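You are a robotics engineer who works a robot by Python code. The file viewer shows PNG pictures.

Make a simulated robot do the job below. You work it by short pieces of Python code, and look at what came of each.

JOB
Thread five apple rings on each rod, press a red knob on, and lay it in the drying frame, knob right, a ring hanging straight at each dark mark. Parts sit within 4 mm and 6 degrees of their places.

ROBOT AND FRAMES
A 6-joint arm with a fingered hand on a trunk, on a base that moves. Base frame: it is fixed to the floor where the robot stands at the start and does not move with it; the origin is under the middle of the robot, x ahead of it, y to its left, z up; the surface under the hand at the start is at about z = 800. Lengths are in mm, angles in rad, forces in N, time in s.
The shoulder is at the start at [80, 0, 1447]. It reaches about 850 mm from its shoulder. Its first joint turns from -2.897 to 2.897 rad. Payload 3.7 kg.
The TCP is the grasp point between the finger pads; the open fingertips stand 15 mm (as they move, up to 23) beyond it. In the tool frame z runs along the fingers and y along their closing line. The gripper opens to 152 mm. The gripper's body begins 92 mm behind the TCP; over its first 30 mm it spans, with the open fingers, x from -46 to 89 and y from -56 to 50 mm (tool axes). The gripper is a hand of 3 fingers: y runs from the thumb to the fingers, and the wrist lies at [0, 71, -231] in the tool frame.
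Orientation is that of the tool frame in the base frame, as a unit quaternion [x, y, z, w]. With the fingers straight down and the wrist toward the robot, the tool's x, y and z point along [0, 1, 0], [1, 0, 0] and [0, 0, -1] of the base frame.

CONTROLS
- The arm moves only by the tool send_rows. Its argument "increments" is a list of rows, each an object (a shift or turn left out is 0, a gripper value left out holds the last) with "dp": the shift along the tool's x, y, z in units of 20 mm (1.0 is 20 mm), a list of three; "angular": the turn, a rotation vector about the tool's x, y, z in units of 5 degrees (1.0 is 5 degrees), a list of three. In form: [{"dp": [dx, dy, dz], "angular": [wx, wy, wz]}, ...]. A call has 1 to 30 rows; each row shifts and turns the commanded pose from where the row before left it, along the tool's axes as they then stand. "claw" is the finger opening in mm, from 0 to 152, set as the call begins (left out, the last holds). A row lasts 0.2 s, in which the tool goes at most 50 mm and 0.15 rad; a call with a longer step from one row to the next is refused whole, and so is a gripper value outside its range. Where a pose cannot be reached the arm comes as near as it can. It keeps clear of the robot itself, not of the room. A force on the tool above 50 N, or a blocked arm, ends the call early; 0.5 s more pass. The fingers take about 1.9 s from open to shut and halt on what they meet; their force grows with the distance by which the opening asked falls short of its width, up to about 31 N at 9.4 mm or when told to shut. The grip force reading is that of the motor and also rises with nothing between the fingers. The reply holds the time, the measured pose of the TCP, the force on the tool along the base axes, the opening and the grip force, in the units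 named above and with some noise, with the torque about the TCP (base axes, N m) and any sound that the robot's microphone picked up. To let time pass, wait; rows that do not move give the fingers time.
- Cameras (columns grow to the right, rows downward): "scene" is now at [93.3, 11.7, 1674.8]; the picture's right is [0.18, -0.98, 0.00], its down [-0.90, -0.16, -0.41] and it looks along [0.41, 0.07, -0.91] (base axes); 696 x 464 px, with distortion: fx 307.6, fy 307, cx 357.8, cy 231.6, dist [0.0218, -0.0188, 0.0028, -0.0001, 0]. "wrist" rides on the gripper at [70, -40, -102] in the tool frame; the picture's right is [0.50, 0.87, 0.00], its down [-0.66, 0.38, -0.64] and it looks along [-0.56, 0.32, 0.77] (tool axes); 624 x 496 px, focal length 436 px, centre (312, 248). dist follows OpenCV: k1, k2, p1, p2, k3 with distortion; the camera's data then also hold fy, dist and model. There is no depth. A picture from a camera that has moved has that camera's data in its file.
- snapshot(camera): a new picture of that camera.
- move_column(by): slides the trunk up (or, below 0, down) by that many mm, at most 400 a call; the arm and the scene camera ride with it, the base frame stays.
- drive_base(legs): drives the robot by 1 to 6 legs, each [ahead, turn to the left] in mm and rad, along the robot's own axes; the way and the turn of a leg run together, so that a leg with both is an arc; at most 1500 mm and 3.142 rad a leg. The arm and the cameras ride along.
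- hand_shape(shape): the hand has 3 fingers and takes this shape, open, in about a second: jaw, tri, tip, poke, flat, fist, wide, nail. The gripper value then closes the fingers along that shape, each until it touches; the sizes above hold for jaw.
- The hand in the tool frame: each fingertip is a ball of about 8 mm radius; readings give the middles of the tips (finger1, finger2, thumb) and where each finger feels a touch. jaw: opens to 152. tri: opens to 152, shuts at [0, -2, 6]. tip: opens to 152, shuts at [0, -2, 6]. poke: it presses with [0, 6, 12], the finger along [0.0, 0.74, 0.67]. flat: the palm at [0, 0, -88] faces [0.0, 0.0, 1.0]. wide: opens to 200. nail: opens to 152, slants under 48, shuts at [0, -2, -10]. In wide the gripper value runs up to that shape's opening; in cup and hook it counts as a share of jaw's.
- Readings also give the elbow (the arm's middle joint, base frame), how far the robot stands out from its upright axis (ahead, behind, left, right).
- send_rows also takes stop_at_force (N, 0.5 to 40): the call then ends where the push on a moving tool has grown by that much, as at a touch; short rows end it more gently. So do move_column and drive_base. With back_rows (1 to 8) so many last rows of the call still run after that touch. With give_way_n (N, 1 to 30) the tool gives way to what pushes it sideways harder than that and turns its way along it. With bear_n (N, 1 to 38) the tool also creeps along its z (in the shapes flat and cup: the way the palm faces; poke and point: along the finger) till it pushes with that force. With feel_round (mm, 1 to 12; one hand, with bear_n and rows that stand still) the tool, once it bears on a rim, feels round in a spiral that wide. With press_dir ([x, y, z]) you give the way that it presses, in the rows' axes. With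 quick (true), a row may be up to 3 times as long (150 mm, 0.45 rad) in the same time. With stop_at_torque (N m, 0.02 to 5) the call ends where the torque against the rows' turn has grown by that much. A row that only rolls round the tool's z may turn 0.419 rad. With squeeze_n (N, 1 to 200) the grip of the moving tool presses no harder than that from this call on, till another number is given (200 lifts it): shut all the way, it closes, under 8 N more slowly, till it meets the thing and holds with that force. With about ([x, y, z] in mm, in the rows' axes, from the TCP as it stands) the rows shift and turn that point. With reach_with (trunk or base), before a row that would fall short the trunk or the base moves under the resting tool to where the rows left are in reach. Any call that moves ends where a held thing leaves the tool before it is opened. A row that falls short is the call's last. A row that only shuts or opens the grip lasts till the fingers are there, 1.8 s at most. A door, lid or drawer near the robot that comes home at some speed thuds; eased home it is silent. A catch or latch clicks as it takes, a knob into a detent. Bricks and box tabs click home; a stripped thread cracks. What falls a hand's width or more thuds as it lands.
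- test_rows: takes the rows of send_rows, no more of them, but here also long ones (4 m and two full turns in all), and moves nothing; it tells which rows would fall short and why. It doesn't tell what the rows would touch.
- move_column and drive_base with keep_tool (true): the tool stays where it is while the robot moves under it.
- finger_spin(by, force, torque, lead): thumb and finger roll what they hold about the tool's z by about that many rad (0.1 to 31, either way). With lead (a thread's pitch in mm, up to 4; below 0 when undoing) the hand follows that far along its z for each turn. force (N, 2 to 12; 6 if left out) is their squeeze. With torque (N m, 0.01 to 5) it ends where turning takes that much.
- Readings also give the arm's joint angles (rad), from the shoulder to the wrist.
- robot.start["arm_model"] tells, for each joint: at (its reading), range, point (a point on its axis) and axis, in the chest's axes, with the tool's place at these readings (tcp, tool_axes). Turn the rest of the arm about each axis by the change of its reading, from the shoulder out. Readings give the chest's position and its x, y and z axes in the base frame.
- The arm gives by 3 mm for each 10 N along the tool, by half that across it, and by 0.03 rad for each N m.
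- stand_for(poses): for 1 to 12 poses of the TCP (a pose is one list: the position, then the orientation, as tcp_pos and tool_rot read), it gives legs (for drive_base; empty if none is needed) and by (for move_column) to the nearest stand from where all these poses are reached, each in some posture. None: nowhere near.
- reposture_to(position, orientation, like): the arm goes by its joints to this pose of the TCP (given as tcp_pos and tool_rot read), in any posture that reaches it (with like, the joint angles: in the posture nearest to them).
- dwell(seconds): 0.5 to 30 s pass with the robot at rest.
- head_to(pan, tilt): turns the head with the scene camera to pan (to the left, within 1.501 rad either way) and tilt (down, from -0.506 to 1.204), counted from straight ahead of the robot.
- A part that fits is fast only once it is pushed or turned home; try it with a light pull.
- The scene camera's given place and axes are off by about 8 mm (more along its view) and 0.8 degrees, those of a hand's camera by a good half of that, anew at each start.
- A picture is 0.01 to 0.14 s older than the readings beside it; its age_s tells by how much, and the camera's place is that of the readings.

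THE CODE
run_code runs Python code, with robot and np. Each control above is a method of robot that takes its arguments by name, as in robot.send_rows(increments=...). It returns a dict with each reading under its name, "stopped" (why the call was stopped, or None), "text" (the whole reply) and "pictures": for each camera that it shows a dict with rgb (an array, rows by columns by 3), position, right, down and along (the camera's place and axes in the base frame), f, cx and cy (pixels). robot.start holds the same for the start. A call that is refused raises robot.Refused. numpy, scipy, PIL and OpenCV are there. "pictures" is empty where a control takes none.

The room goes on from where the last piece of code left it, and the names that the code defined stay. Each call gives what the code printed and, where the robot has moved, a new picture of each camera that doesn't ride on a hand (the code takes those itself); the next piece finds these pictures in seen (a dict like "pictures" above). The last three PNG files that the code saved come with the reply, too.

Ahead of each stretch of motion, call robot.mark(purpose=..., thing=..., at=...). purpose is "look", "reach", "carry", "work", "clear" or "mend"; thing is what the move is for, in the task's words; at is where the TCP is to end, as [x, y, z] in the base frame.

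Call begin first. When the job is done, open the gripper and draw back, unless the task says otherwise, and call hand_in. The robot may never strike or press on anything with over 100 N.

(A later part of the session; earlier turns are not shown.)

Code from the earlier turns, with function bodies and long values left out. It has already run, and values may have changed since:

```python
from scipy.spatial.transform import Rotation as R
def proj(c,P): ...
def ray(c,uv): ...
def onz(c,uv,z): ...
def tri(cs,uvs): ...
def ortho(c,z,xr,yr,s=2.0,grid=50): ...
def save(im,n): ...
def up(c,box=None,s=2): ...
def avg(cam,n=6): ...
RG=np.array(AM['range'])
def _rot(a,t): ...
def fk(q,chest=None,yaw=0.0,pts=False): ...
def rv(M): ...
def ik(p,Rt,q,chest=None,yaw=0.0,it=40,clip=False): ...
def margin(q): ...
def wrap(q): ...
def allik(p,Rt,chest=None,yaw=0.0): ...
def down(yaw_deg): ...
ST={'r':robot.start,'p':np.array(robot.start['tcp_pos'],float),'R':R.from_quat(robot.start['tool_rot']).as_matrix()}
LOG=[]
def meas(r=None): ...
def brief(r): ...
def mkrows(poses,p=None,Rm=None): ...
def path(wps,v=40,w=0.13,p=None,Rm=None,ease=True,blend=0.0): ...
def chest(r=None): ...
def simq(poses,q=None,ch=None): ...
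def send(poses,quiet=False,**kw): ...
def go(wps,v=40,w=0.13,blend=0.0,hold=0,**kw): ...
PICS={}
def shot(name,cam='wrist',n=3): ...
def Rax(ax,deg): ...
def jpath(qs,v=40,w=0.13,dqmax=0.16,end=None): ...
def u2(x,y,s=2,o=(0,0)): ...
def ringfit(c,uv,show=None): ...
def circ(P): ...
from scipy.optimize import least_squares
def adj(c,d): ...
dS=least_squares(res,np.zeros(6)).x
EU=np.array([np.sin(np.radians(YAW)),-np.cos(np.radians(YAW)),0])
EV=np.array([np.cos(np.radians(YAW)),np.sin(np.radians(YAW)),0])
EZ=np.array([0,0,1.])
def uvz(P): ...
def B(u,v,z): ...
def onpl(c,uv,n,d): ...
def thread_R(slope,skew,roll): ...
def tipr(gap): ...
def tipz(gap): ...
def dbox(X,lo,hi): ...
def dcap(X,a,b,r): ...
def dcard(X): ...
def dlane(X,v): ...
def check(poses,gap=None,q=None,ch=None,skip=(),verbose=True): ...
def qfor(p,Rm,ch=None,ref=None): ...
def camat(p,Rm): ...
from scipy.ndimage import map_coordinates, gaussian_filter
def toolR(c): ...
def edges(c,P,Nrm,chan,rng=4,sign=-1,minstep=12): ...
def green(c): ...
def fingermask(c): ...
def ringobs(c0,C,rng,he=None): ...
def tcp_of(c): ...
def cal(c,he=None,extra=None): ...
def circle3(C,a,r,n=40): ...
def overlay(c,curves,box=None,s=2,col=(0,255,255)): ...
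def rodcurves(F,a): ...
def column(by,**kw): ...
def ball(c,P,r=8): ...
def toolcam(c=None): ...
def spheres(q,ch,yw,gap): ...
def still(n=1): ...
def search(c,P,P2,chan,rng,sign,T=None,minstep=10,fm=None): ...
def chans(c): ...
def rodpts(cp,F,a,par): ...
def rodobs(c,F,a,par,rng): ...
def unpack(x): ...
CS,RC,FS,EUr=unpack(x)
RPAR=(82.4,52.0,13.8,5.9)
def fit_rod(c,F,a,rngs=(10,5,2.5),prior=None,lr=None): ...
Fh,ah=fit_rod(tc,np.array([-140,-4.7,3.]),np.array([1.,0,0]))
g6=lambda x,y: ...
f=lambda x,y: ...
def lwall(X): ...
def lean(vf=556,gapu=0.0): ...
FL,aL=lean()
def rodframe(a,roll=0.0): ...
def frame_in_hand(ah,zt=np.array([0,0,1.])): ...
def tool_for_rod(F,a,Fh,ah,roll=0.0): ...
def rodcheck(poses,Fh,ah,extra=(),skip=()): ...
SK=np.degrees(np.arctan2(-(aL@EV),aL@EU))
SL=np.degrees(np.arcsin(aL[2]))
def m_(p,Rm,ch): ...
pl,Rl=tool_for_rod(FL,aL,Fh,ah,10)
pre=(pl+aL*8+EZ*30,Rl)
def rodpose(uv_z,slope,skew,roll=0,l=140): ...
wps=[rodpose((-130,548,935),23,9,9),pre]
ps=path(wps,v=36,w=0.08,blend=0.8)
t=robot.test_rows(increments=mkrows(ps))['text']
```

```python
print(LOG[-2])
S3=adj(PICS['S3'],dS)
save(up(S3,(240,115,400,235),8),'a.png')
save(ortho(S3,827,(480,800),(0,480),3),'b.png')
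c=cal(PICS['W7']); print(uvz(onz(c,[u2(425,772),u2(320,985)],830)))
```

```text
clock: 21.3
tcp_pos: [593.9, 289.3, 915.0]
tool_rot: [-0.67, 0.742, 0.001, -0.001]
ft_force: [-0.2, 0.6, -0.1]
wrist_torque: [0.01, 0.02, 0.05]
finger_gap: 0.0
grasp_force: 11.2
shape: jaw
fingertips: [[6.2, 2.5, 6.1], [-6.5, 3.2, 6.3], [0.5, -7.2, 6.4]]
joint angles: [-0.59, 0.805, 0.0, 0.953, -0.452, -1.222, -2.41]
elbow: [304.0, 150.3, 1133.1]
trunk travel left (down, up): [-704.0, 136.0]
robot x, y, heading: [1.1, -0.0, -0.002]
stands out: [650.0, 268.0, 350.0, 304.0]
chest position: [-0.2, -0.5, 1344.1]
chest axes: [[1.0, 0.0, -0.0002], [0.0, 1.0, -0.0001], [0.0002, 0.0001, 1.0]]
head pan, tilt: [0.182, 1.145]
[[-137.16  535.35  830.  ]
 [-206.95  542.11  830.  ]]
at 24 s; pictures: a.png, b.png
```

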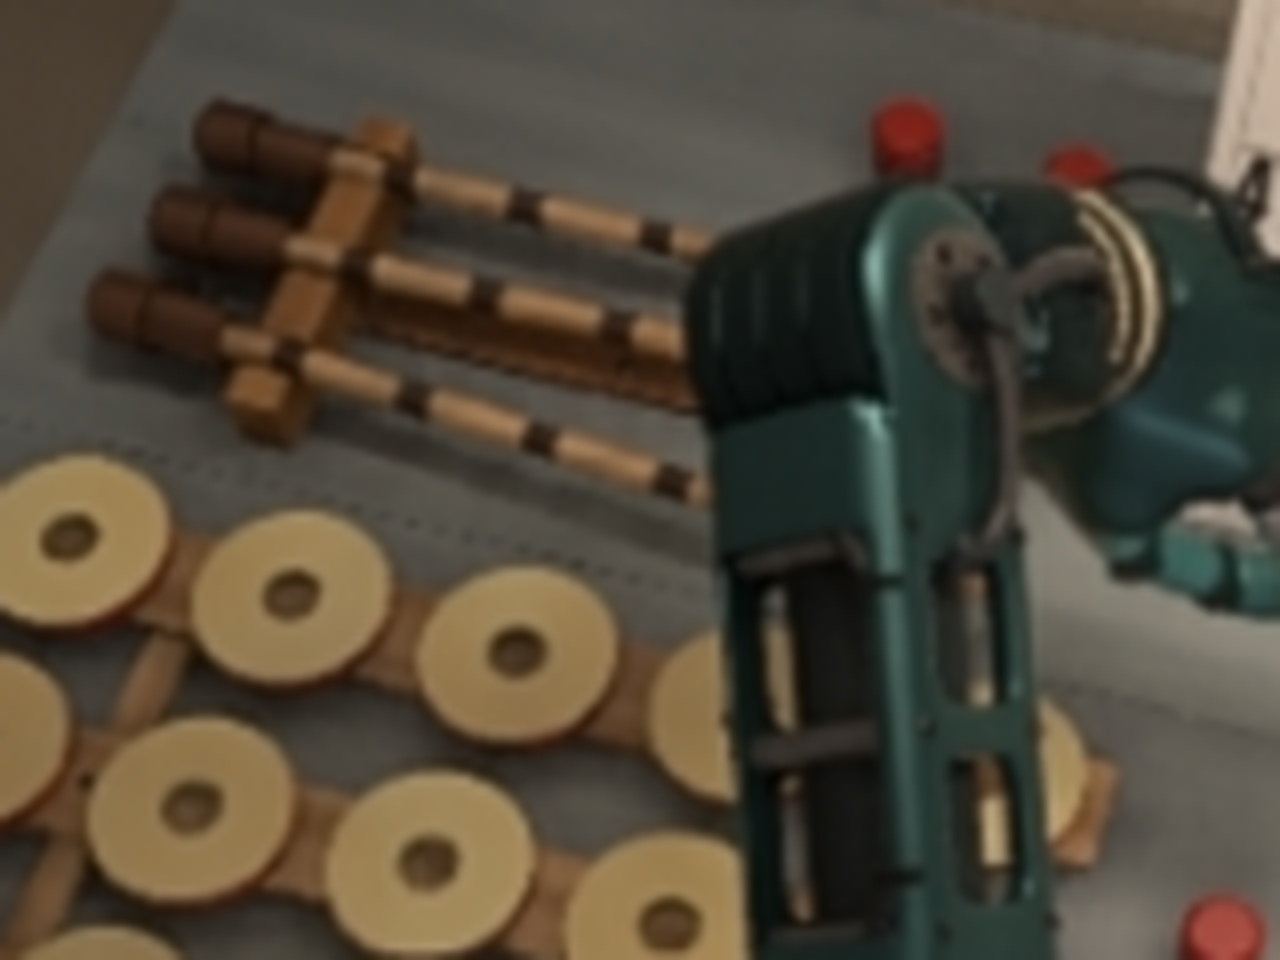

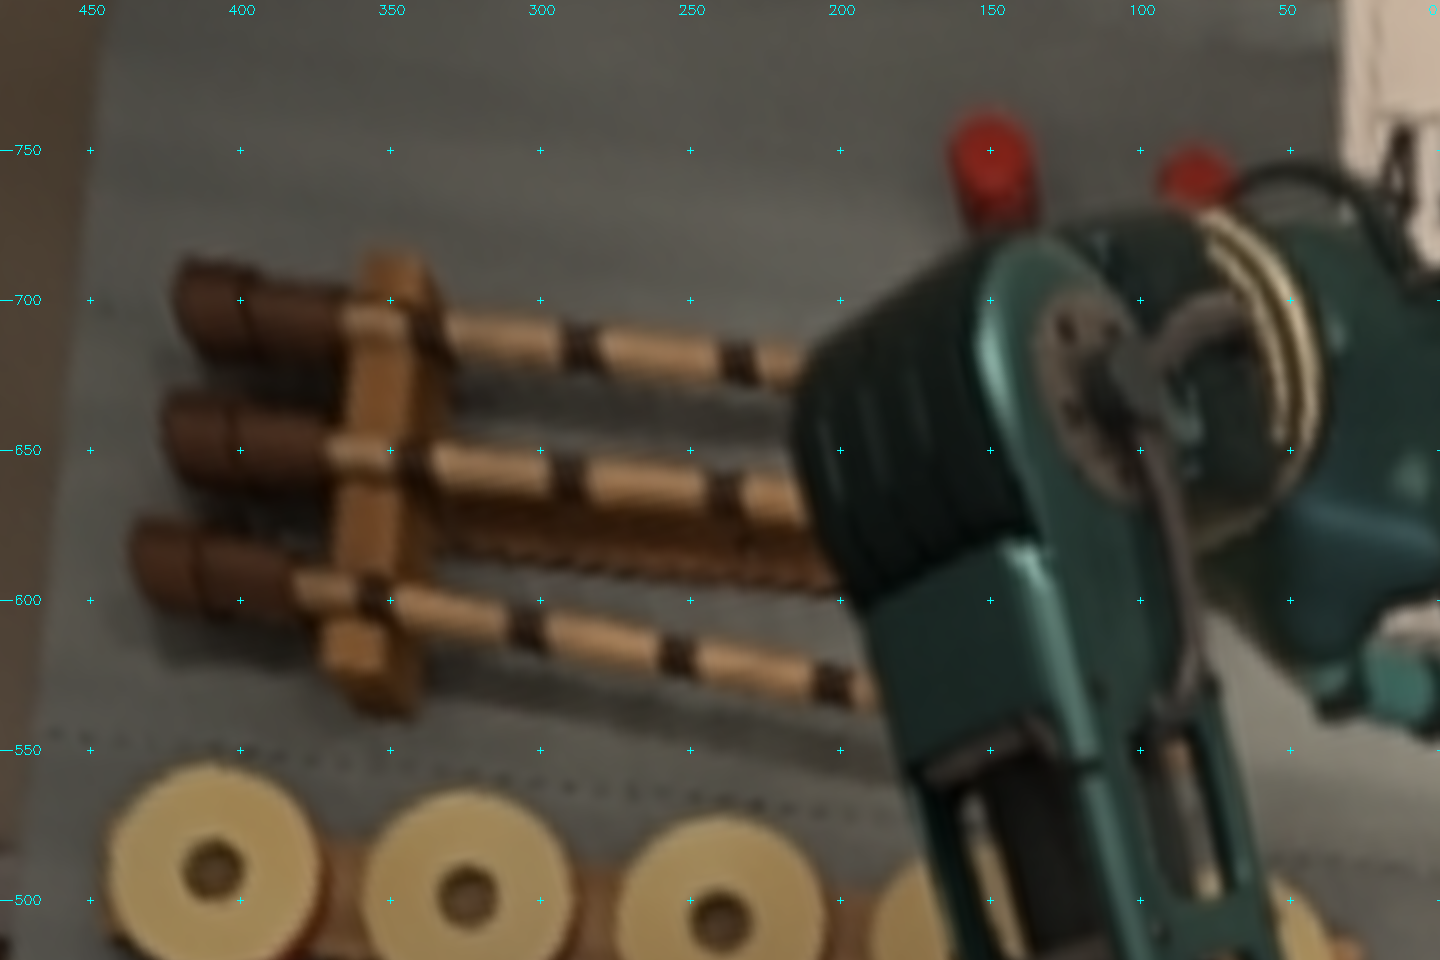

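```python
a0=B(-133,535,831)-B(-420,565,827); a0/=np.linalg.norm(a0); F0=B(-133,535,831)-a0*366.5
FH0=np.array([-135,-5.0,5.0]); AH0=np.array([1.,0,0])
g,Rg=tool_for_rod(F0,a0,FH0,AH0,14); print(uvz(g),qfor(g,Rg))
robot.mark(purpose='mend',thing='first rod',at=[float(x) for x in g.round()])
pre=(g-Rg[:,2]*42,Rg)
ps=path([(B(-200,545,915),None if False else R.from_matrix([ST['R'],Rg]).mean().as_matrix()),pre],v=40,w=0.09,blend=0.8); check(ps,gap=40)
t=robot.test_rows(increments=mkrows(ps+[(g,Rg)]))['text']; print(t)
if 'every row' in t:
    r=send(ps,claw=40); shot('W8'); c=cal(PICS['W8'])
    F1,a1=fit_rod(c,F0,a0,(14,8,4,2.5)); print(uvz(F1),uvz(a1)*100,uvz(F1+a1*135))
    save(overlay(c,rodcurves(F1,a1)+rodcurves(FS[1],EUr)),'a.png')
```

```text
[-363.9   553.04  831.43] [-0.72  0.76  0.    0.62 -0.93 -0.95 -1.83]
n 10 ikerr 0.02 margin 0.16 dq 0.15 qend [-0.74  0.68  0.    0.93 -0.82 -1.11 -2.03] {'rack': (38, 'f0', 9), 'stand': (27, 'f1', 9)}
every row is in reach
fingertips at the last pose, as now bent (base frame): [[585.0, 302.0, 824.0], [587.0, 312.0, 824.0], [594.0, 305.0, 828.0]]
t 26.5 p [575.5 310.6 871.3] dcmd [-1.11  0.82 -0.88] rot err deg [-0.14 -0.03 -0.06] F [0.4, -0.3, 0.1] gap 40.8 gf 0.0 stop None
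   {"joints allow a turn about the tool's z of": [0.524, -0.698]}
rod fit n 41 y [ 2.77  1.29 -2.35 -0.46 -2.85] sd [0.14 0.11 0.57 0.36 0.9 ] med 0.21
[-494.88  571.08  825.71] [ 99.45 -10.08   2.79] [-360.62  557.47  829.48]
at 26 s; pictures: scene, a.png
```

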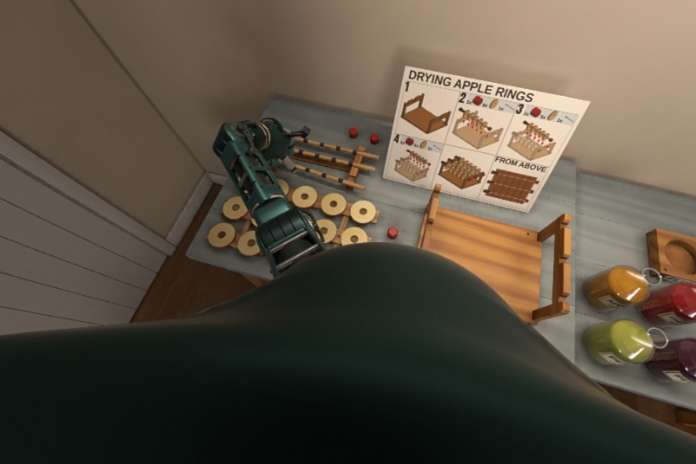

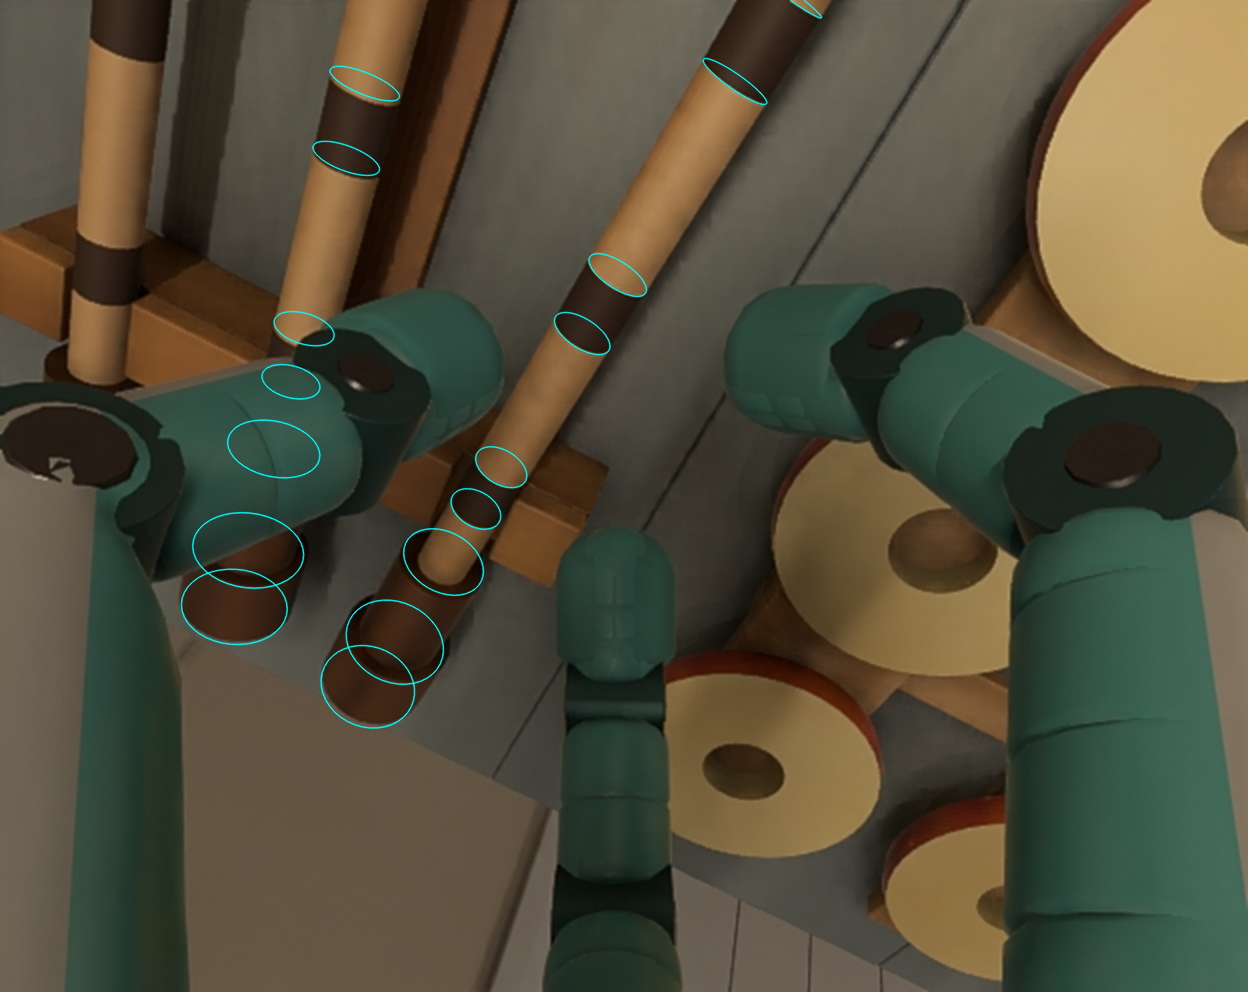

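```python
FH0=np.array([-135,-5.0,4.5])
g,Rg=tool_for_rod(F1,a1,FH0,AH0,14)
go([(g,Rg)],v=11,claw=36)
r=send(still(8),claw=0,squeeze_n=20); print(r['fingertips'])
shot('W9',n=2); tc=toolcam(PICS['W9']); Fh,ah=fit_rod(tc,FH0,AH0); print(Fh,ah*100,Fh+ah*135)
save(overlay(tc,rodcurves(Fh,ah)),'a.png')
```

```text
t 27.7 p [586.4 303.5 831.4] dcmd [ 1.68 -1.24 -1.24] rot err deg [ 0.1   0.11 -0.23] F [0.5, 0.4, -0.9] gap 36.4 gf 0.0 stop None
   {"joints allow a turn about the tool's z of": [0.175, -0.698]}
t 30.1 p [586.  303.4 830.9] dcmd [ 1.28 -1.34 -1.74] rot err deg [ 0.1   0.11 -0.23] F [-0.1, -1.0, 0.5] gap 4.4 gf 20.0 stop None
   {'mean force': [0.22, 0.1, 0.03], "joints allow a turn about the tool's z of": [0.175, -0.698]}
[[5.0, 3.3, 4.9], [-4.9, 3.0, 5.9], [0.0, -6.7, 2.7]]
rod fit n 3 y [-1.52 -4.52  3.49 -1.11 -3.37] sd [5.18 1.94 4.73 4.15 5.93] med 0.22
[-136.49   -2.96   -2.75] [99.98  0.88  1.54] [-1.51 -1.77 -0.67]
at 30 s; pictures: scene, a.png
```

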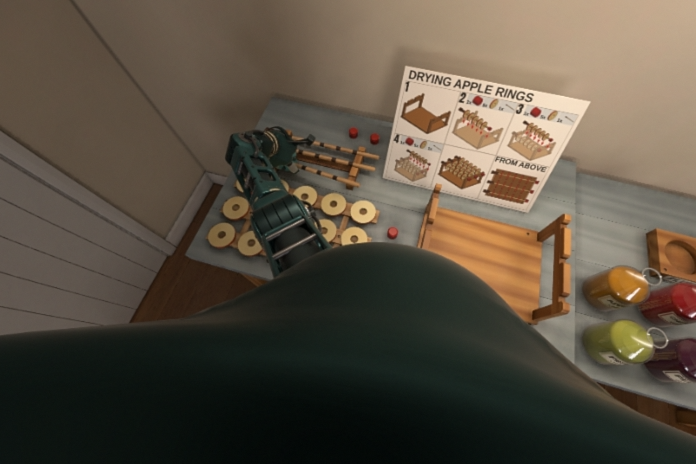

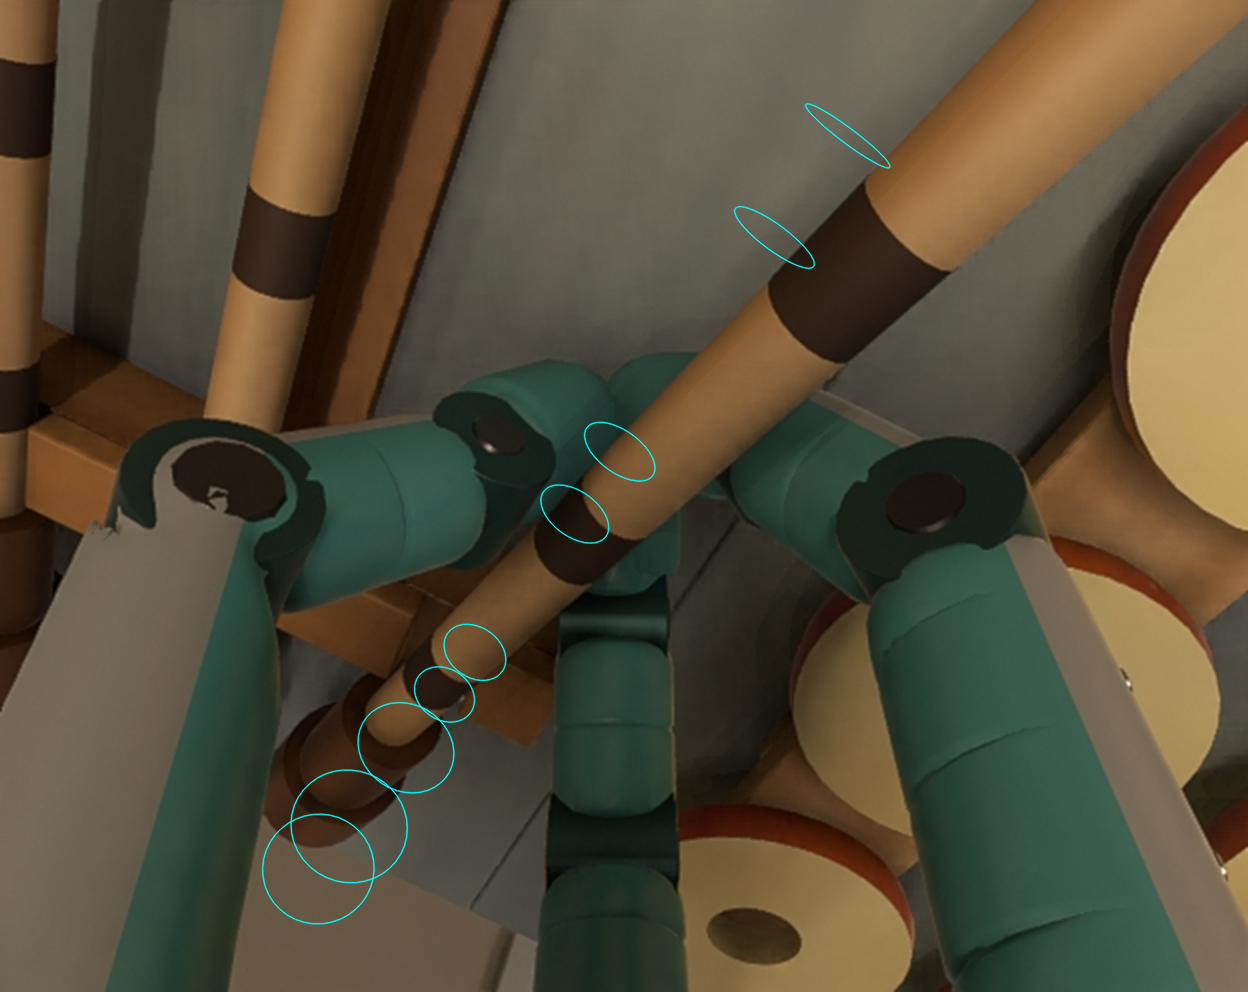

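```python
def rod_from_marks(c,obs):
    """obs: list of (l, pixel of the mark's middle, width px or None)"""
    def un(y):
        a=np.array([1,y[3],y[4]]); return y[:3],a/np.linalg.norm(a)
    def fn(y):
        F,a=un(y); r=[]
        for l,uv,w in obs:
            P=F+a*l; r+=list(proj(c,P)[0]-uv)
            if w: r.append(c['f']*11.8/((P-c['position'])@c['along'])-w)
        return r
    return un(least_squares(fn,[-135,-5,0,0,0]).x)
F_,a_=rod_from_marks(tc,[(82.4,u2(440,672),None),(134.4,u2(588,532),None),(186.4,u2(855,275),55)])
Fh,ah=fit_rod(tc,F_,a_); print(Fh,ah*100,'at x=0: l',-Fh[0]/ah[0],Fh-ah*Fh[0]/ah[0])
p,Rm=meas(); Fw,aw=p+Rm@Fh,Rm@ah; print(uvz(Fw),uvz(aw),'l=75',uvz(Fw+aw*75),'tip',uvz(Fw+aw*366))
save(overlay(tc,rodcurves(Fh,ah)),'a.png'); s=avg('scene',6); save(up(s,(230,110,400,230),8),'b.png')
```

```text
rod fit n 39 y [2.1  1.07 3.72 2.51 9.15] sd [0.11 0.08 0.25 0.21 0.4 ] med 0.32
[-132.07   -9.56   12.74] [ 98.08   5.01 -18.85] at x=0: l 134.66091629726793 [  0.    -2.82 -12.64]
[-489.84  579.04  817.31] [ 0.96 -0.2   0.2 ] l=75 [-417.79  564.38  832.09] tip [-138.23  507.48  889.43]
at 30 s; pictures: a.png, b.png
```

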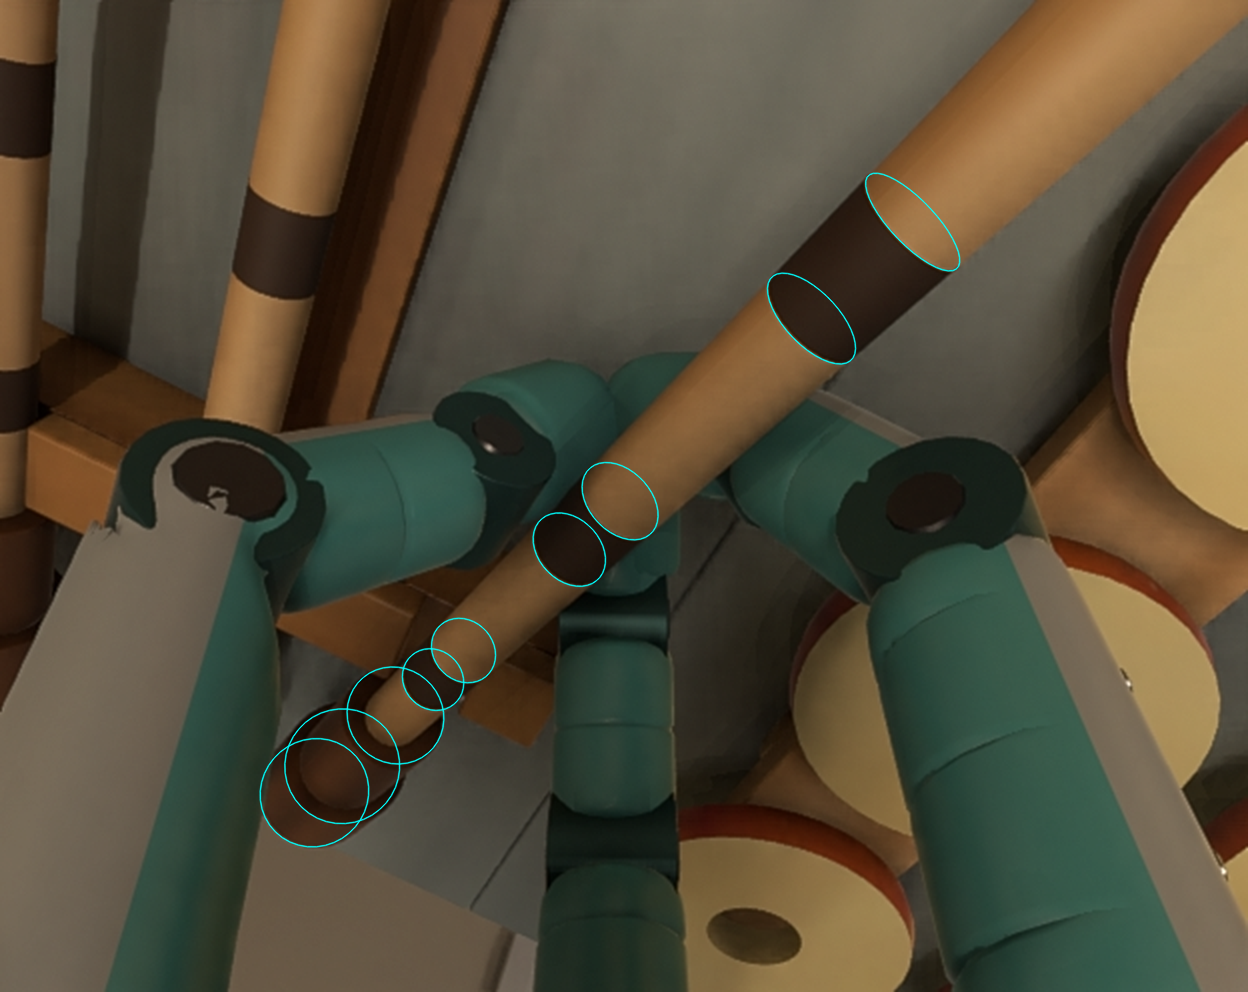

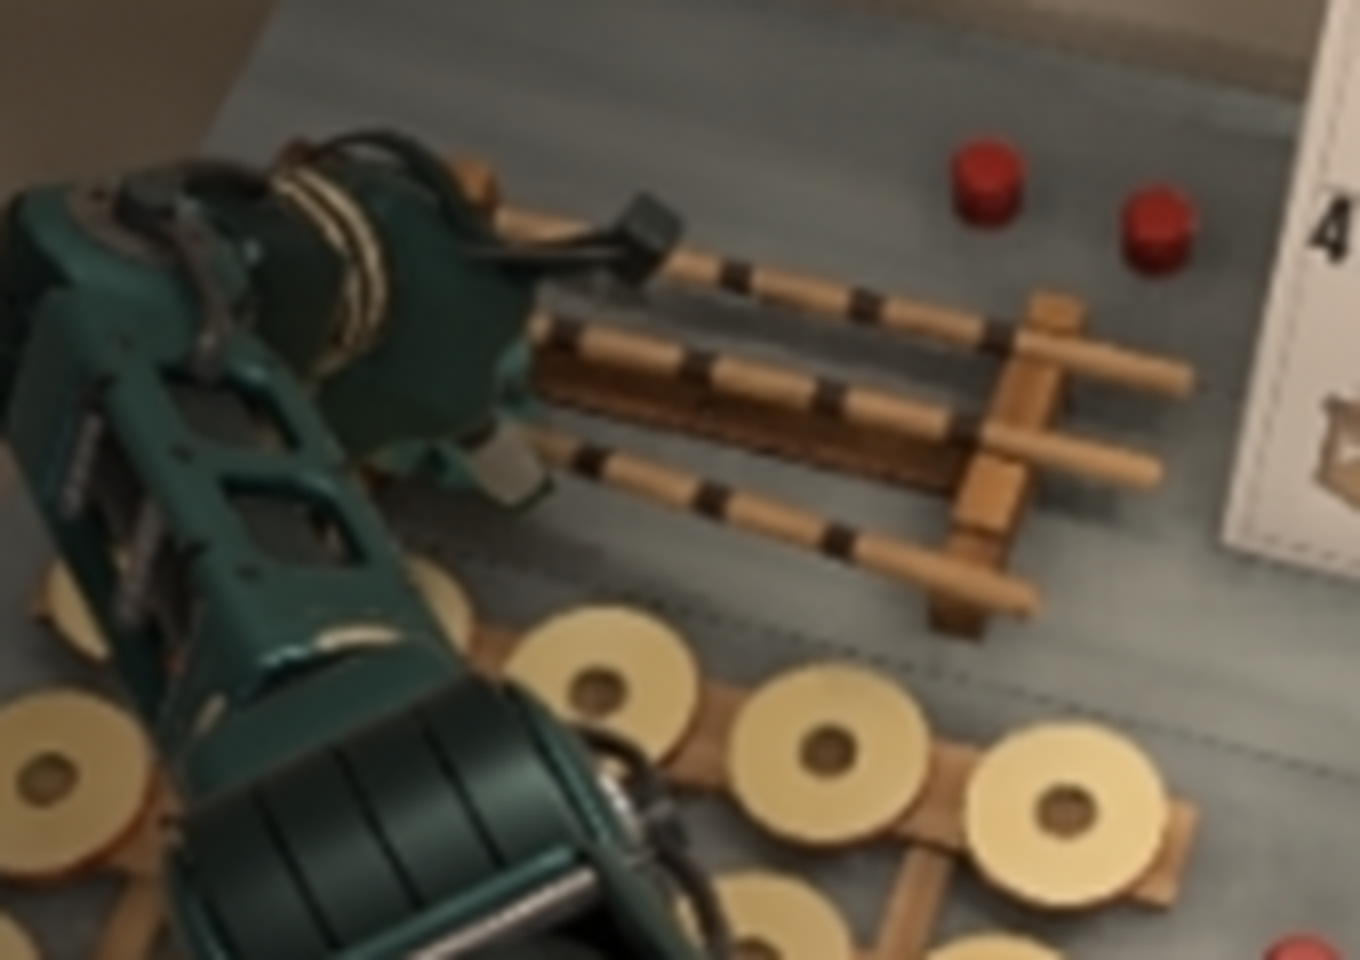

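```python
FH0=np.array([-122,-5.0,6.5])
Fs=B(-488.5,565.5,827.1); g,Rg=tool_for_rod(Fs,EU,FH0,AH0,14); print(uvz(g),uvz(ST['p']))
mid=g+EU*(uvz(ST['p'])[0]-uvz(g)[0])
go([(mid+EV*4-EZ*5,Rg)],v=5,w=0.04)
go([(mid+EV*2-EZ*9,Rg)],v=3,claw=10)
r=go([(mid-EZ*3,Rg)],v=3,claw=32)
shot('W10',n=2); c=cal(PICS['W10']); F1,a1=fit_rod(c,Fs,EU,(14,8,4,2.5)); print(uvz(F1),uvz(a1)*100,uvz(F1+a1*122),r['fingertips'])
save(overlay(c,rodcurves(F1,a1)),'a.png')
```

```text
[-366.5   559.08  832.2 ] [-361.31  551.57  832.64]
t 31.4 p [597.7 303.9 828.9] dcmd [1.52 0.3  1.7 ] rot err deg [-0.24  0.01 -0.3 ] F [-0.9, 0.6, 0.1] gap 1.9 gf 20.3 stop None
   {"joints allow a turn about the tool's z of": [0.175, -0.524]}
t 32.3 p [595.  304.1 823.2] dcmd [0.81 0.3  0.  ] rot err deg [-0.24  0.01 -0.3 ] F [0.3, -0.5, -0.6] gap 11.4 gf 0.0 stop None
   {"joints allow a turn about the tool's z of": [0.175, -0.524]}
t 33.3 p [592.7 304.2 829.2] dcmd [0.5 0.2 0. ] rot err deg [-0.17 -0.07 -0.29] F [0.5, -0.3, 0.5] gap 32.9 gf 0.1 stop None
   {"joints allow a turn about the tool's z of": [0.349, -0.524]}
rod fit n 8 y [-0.    0.44 -0.36  1.62  0.24] sd [6.   0.13 1.46 0.57 5.73] med 0.07
[-488.5   566.64  827.59] [100.    -0.82  -0.05] [-366.5   565.64  827.53] [[21.4, 12.1, 6.6], [-20.5, 11.9, 6.0], [-0.6, -23.9, 5.9]]
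at 33 s; pictures: scene, a.png
```

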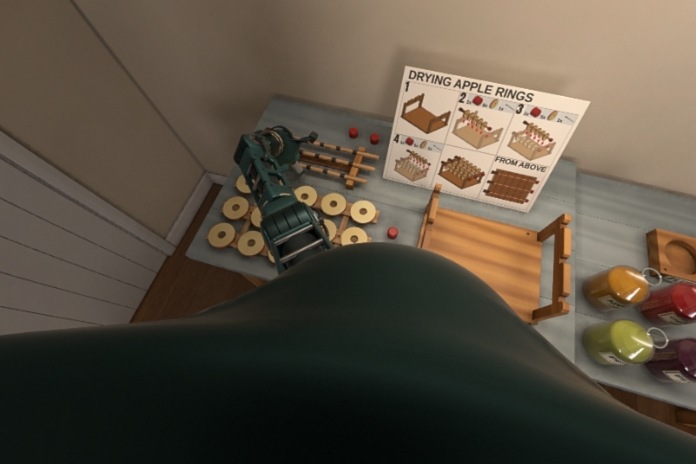

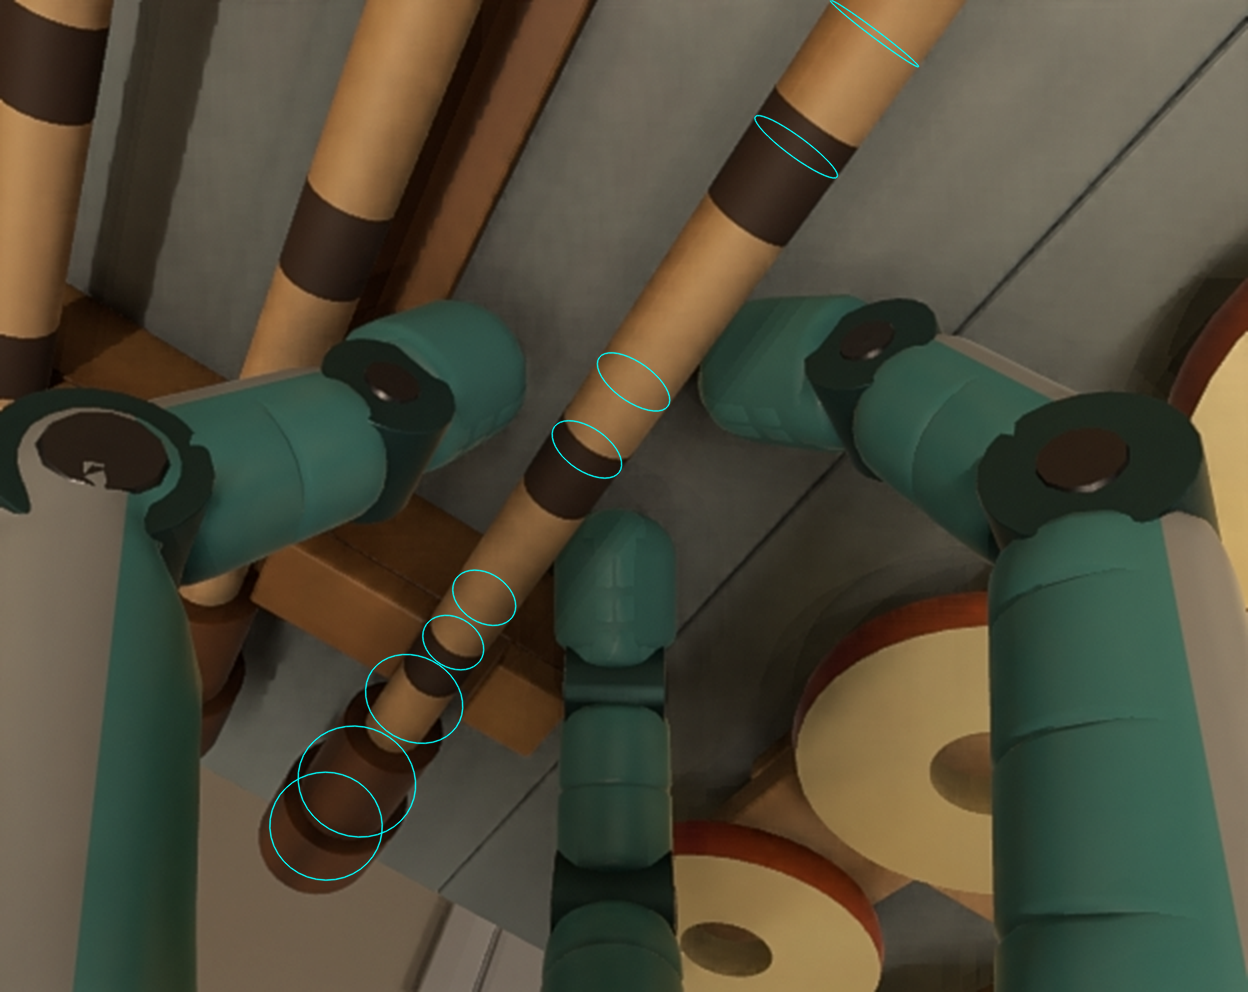

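```python
def axial_scan(c,F,a,rng=30):
    ch=chans(c); best=[]
    for d in np.arange(-rng,rng+.1,0.5):
        P,P2,T,K=rodpts(c['position'],F+a*d,a,RPAR); m=K==0; dirn=(P2-P)[m]*2
        A=proj(c,P[m]+dirn*1.5); Bq=proj(c,P[m]-dirn*1.5)
        ok=(A.min(1)>0)&(A[:,0]<623)&(A[:,1]<495)&(Bq.min(1)>0)&(Bq[:,0]<623)&(Bq[:,1]<495)&((P[m]-c['position'])@c['along']>20)
        g=map_coordinates(ch['r'],[A[ok,1],A[ok,0]],order=1)-map_coordinates(ch['r'],[Bq[ok,1],Bq[ok,0]],order=1)
        best.append((np.clip(g,-40,40).sum(),d))
    best=np.array(best); m=best[:,0]>=best[:,0].max()*0.95; return F+a*best[m,1].mean()
F1,a1=fit_rod(c,axial_scan(c,Fs,EU),EU,(6,3,2)); print(uvz(F1),uvz(a1)*100)
tc=toolcam(PICS['W10']); p,Rm=meas(); Fh,ah=fit_rod(tc,Rm.T@(F1-p),Rm.T@a1,(4,2)); l0=-Fh[0]/ah[0]; print('in tool',l0,Fh+ah*l0,ah*100)
want=np.array([0,-4.8,6.6]); d=(Fh+ah*122)-want; print('shift',d)
go([(ST['p']+ST['R']@d,None)],v=5)
r=send(still(6),claw=14,squeeze_n=10); print(r['fingertips'])
shot('W11',n=2); tc=toolcam(PICS['W11']); Fh,ah=fit_rod(tc,want-AH0*122,AH0); l0=-Fh[0]/ah[0]; print('in tool',l0,Fh+ah*l0,ah*100)
save(overlay(tc,rodcurves(Fh,ah)),'a.png')
```

```text
rod fit n 46 y [ 0.12  0.38 -0.5   1.69 -0.17] sd [0.09 0.05 0.3  0.2  0.53] med 0.28
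[-498.37  566.75  827.33] [100.    -0.84   0.15]
rod fit n 46 y [-0.01 -0.57  0.12 -0.22  0.23] sd [0.09 0.06 0.3  0.21 0.52] med 0.26
in tool 136.85769630007252 [ 0.   -4.98  2.92] [100.     0.44  -0.1 ]
shift [-14.86  -0.24  -3.67]
t 34.8 p [594.2 316.8 834. ] dcmd [ 1.18 -2.05  1.18] rot err deg [-0.17 -0.07 -0.29] F [0.4, -2.1, 1.3] gap 33.2 gf 0.1 stop None
   {'touch': [None, [-35.8, 19.4, 0.7], None], "joints allow a turn about the tool's z of": [0.175, -0.524]}
t 36.9 p [592.9 318.5 832.4] dcmd [-0.12 -0.35 -0.42] rot err deg [-0.24  0.01 -0.3 ] F [-4.5, 0.8, -0.5] gap 18.5 gf 9.9 stop None
   {'mean force': [-1.89, 0.01, 0.55], 'touch': [[9.5, -0.9, 3.8], [-10.0, -0.2, 3.8], [-0.3, -12.2, 5.4]], "joints allow a turn about the tool's z of": [0.175, -0.524]}
[[9.4, 4.9, 2.4], [-8.9, 5.0, 3.0], [0.1, -17.2, 5.9]]
rod fit n 33 y [-0.25  1.5   1.78  0.23 -0.66] sd [0.09 0.08 0.36 0.37 0.62] med 0.15
in tool 122.24560845090645 [ 0.   -6.6   4.92] [100.    -0.05   0.34]
at 37 s; pictures: scene, a.png
```

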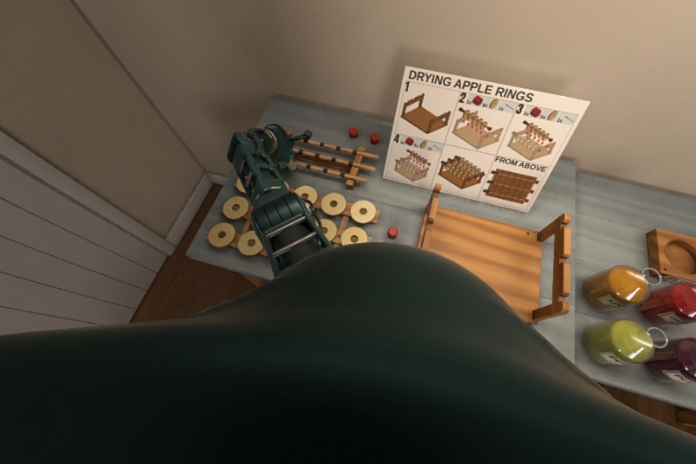

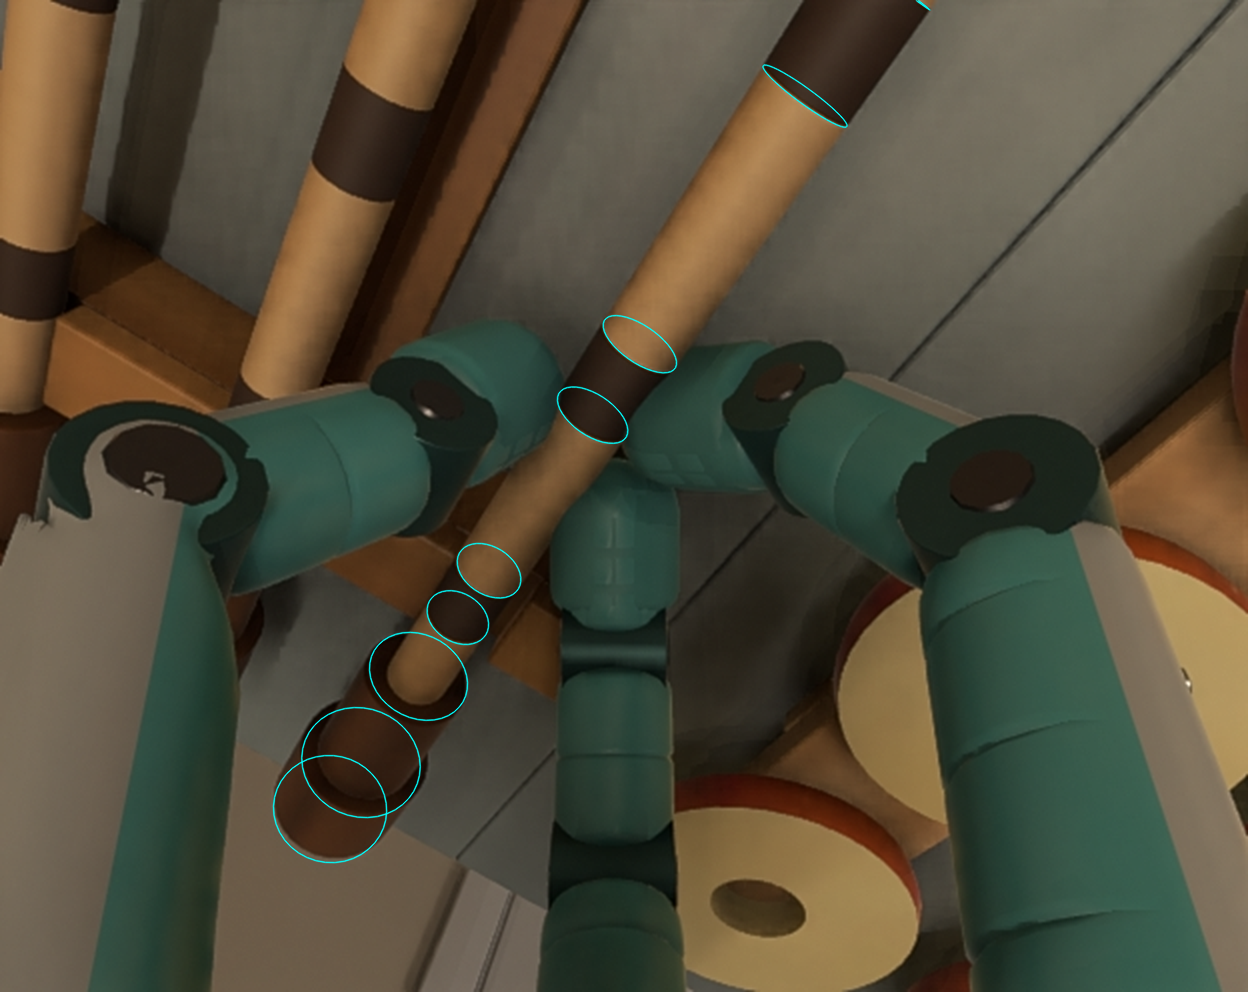

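```python
def inhand(name,Fh,ah,sv=True):
    shot(name,n=2); tc=toolcam(PICS[name]); Fh,ah=fit_rod(tc,Fh,ah,(8,4,2)); l0=-Fh[0]/ah[0]; print('in tool',round(l0,1),Fh+ah*l0,ah*100,ST['r']['fingertips'])
    if sv: save(overlay(tc,rodcurves(Fh,ah)),'a.png')
    return Fh,ah
robot.mark(purpose='carry',thing='first rod',at=[float(x) for x in pl.round()])
r=go([(ST['p']+EZ*22,None)],v=6)
Fh,ah=inhand('W12',Fh,ah)
```

```text
t 38.3 p [594.9 318.7 855.1] dcmd [ 1.88 -0.15  0.28] rot err deg [-0.24  0.01 -0.3 ] F [0.6, 1.1, -0.5] gap 17.9 gf 10.7 stop None
   {'touch': [[8.3, -0.2, 4.4], [-8.4, -0.5, 4.7], [0.0, -12.9, 5.2]], "joints allow a turn about the tool's z of": [0.349, -0.524]}
rod fit n 32 y [-0.08  0.38 -1.63 -1.65 -4.29] sd [0.09 0.09 0.37 0.4  0.65] med 0.18
in tool 122.3 [ 0.   -7.48  5.29] [99.97  1.19  2.28] [[7.5, 5.9, 2.7], [-8.0, 4.5, 1.8], [0.2, -18.7, 5.7]]
at 38 s; pictures: scene, a.png
```

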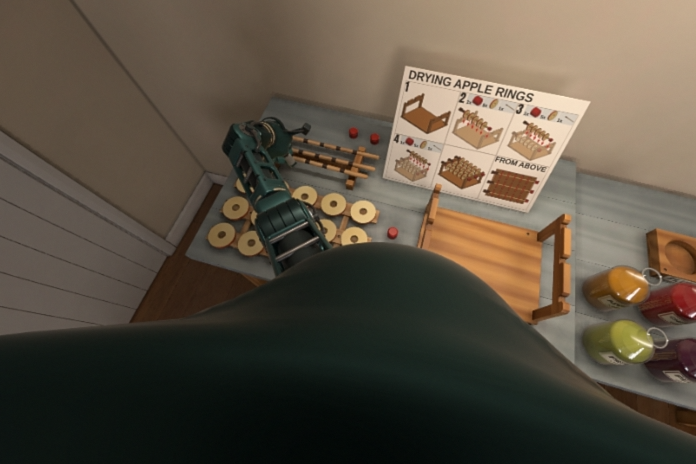

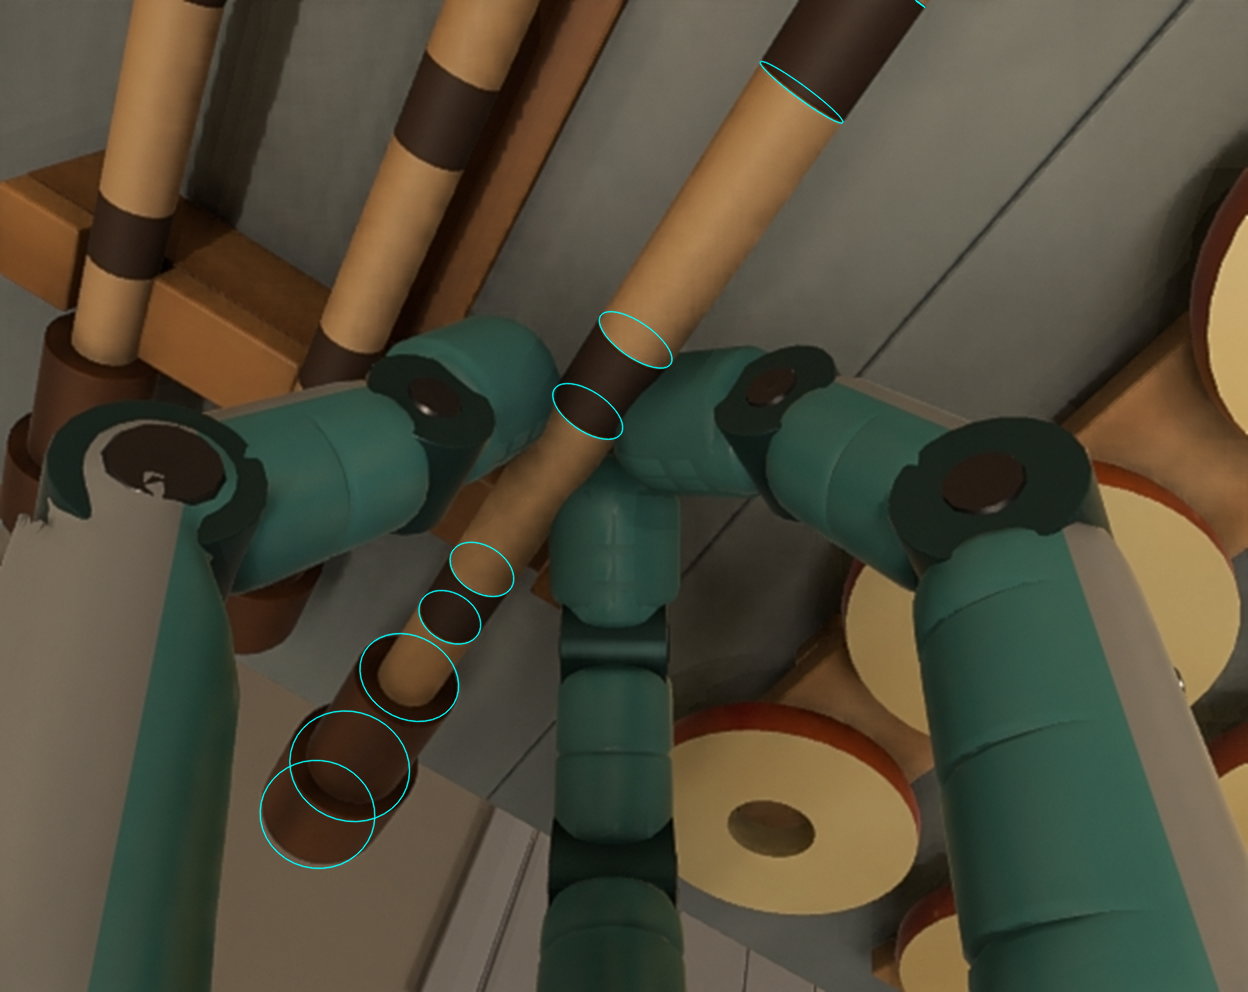

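```python
pl,Rl=tool_for_rod(FL,aL,Fh,ah,12)
pre=(pl+aL*8+EZ*42,Rl)
wps=[rodpose((-330,562,895),6,1,14,122),rodpose((-150,550,935),23,9,12,122),pre]
ps=path(wps,v=34,w=0.07,blend=0.9); sq=check(ps,gap=12); rodcheck(ps,Fh,ah)
t=robot.test_rows(increments=mkrows(ps))['text']; print(t)
if 'every row' in t:
    r=send(ps); Fh,ah=inhand('W13',Fh,ah,False); shot('S4','scene',6)
    p,Rm=meas(); c=cal(PICS['W13'])
    save(overlay(c,rodcurves(p+Rm@Fh,Rm@ah)+rodcurves(FL,aL)[:2]),'a.png'); save(up(PICS['S4'],(350,120,500,270),7),'b.png')
```

```text
n 12 ikerr 0.02 margin 0.14 dq 0.16 qend [-0.33  0.28  0.    1.7  -0.76 -1.34 -2.86] {'stand': (22, 'f1', 0)}
rod clearance {'stand': (22.6, 4, 11), 'lwall': (20.4, 220, 11)}
every row is in reach
fingertips at the last pose, as now bent (base frame): [[524.0, -8.0, 913.0], [528.0, 6.0, 907.0], [549.0, -7.0, 911.0]]
t 41.1 p [531.3   0.3 914.3] dcmd [1.57 1.05 1.3 ] rot err deg [ 0.07 -0.09  0.05] F [-0.1, -0.4, -0.9] gap 17.9 gf 9.9 stop None
   {'touch': [[6.9, -1.1, 2.4], [-7.1, -0.8, 3.1], [-0.4, -13.3, 5.0]], "joints allow a turn about the tool's z of": [1.396, 0.0]}
rod fit n 35 y [0.03 0.16 0.19 0.16 0.14] sd [0.09 0.08 0.36 0.33 0.64] med 0.19
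in tool 122.3 [ 0.   -7.62  5.17] [99.97  1.1   2.23] [[8.2, 4.3, 1.6], [-8.0, 3.6, 2.3], [0.2, -18.7, 5.7]]
at 41 s; pictures: scene, a.png, b.png
```

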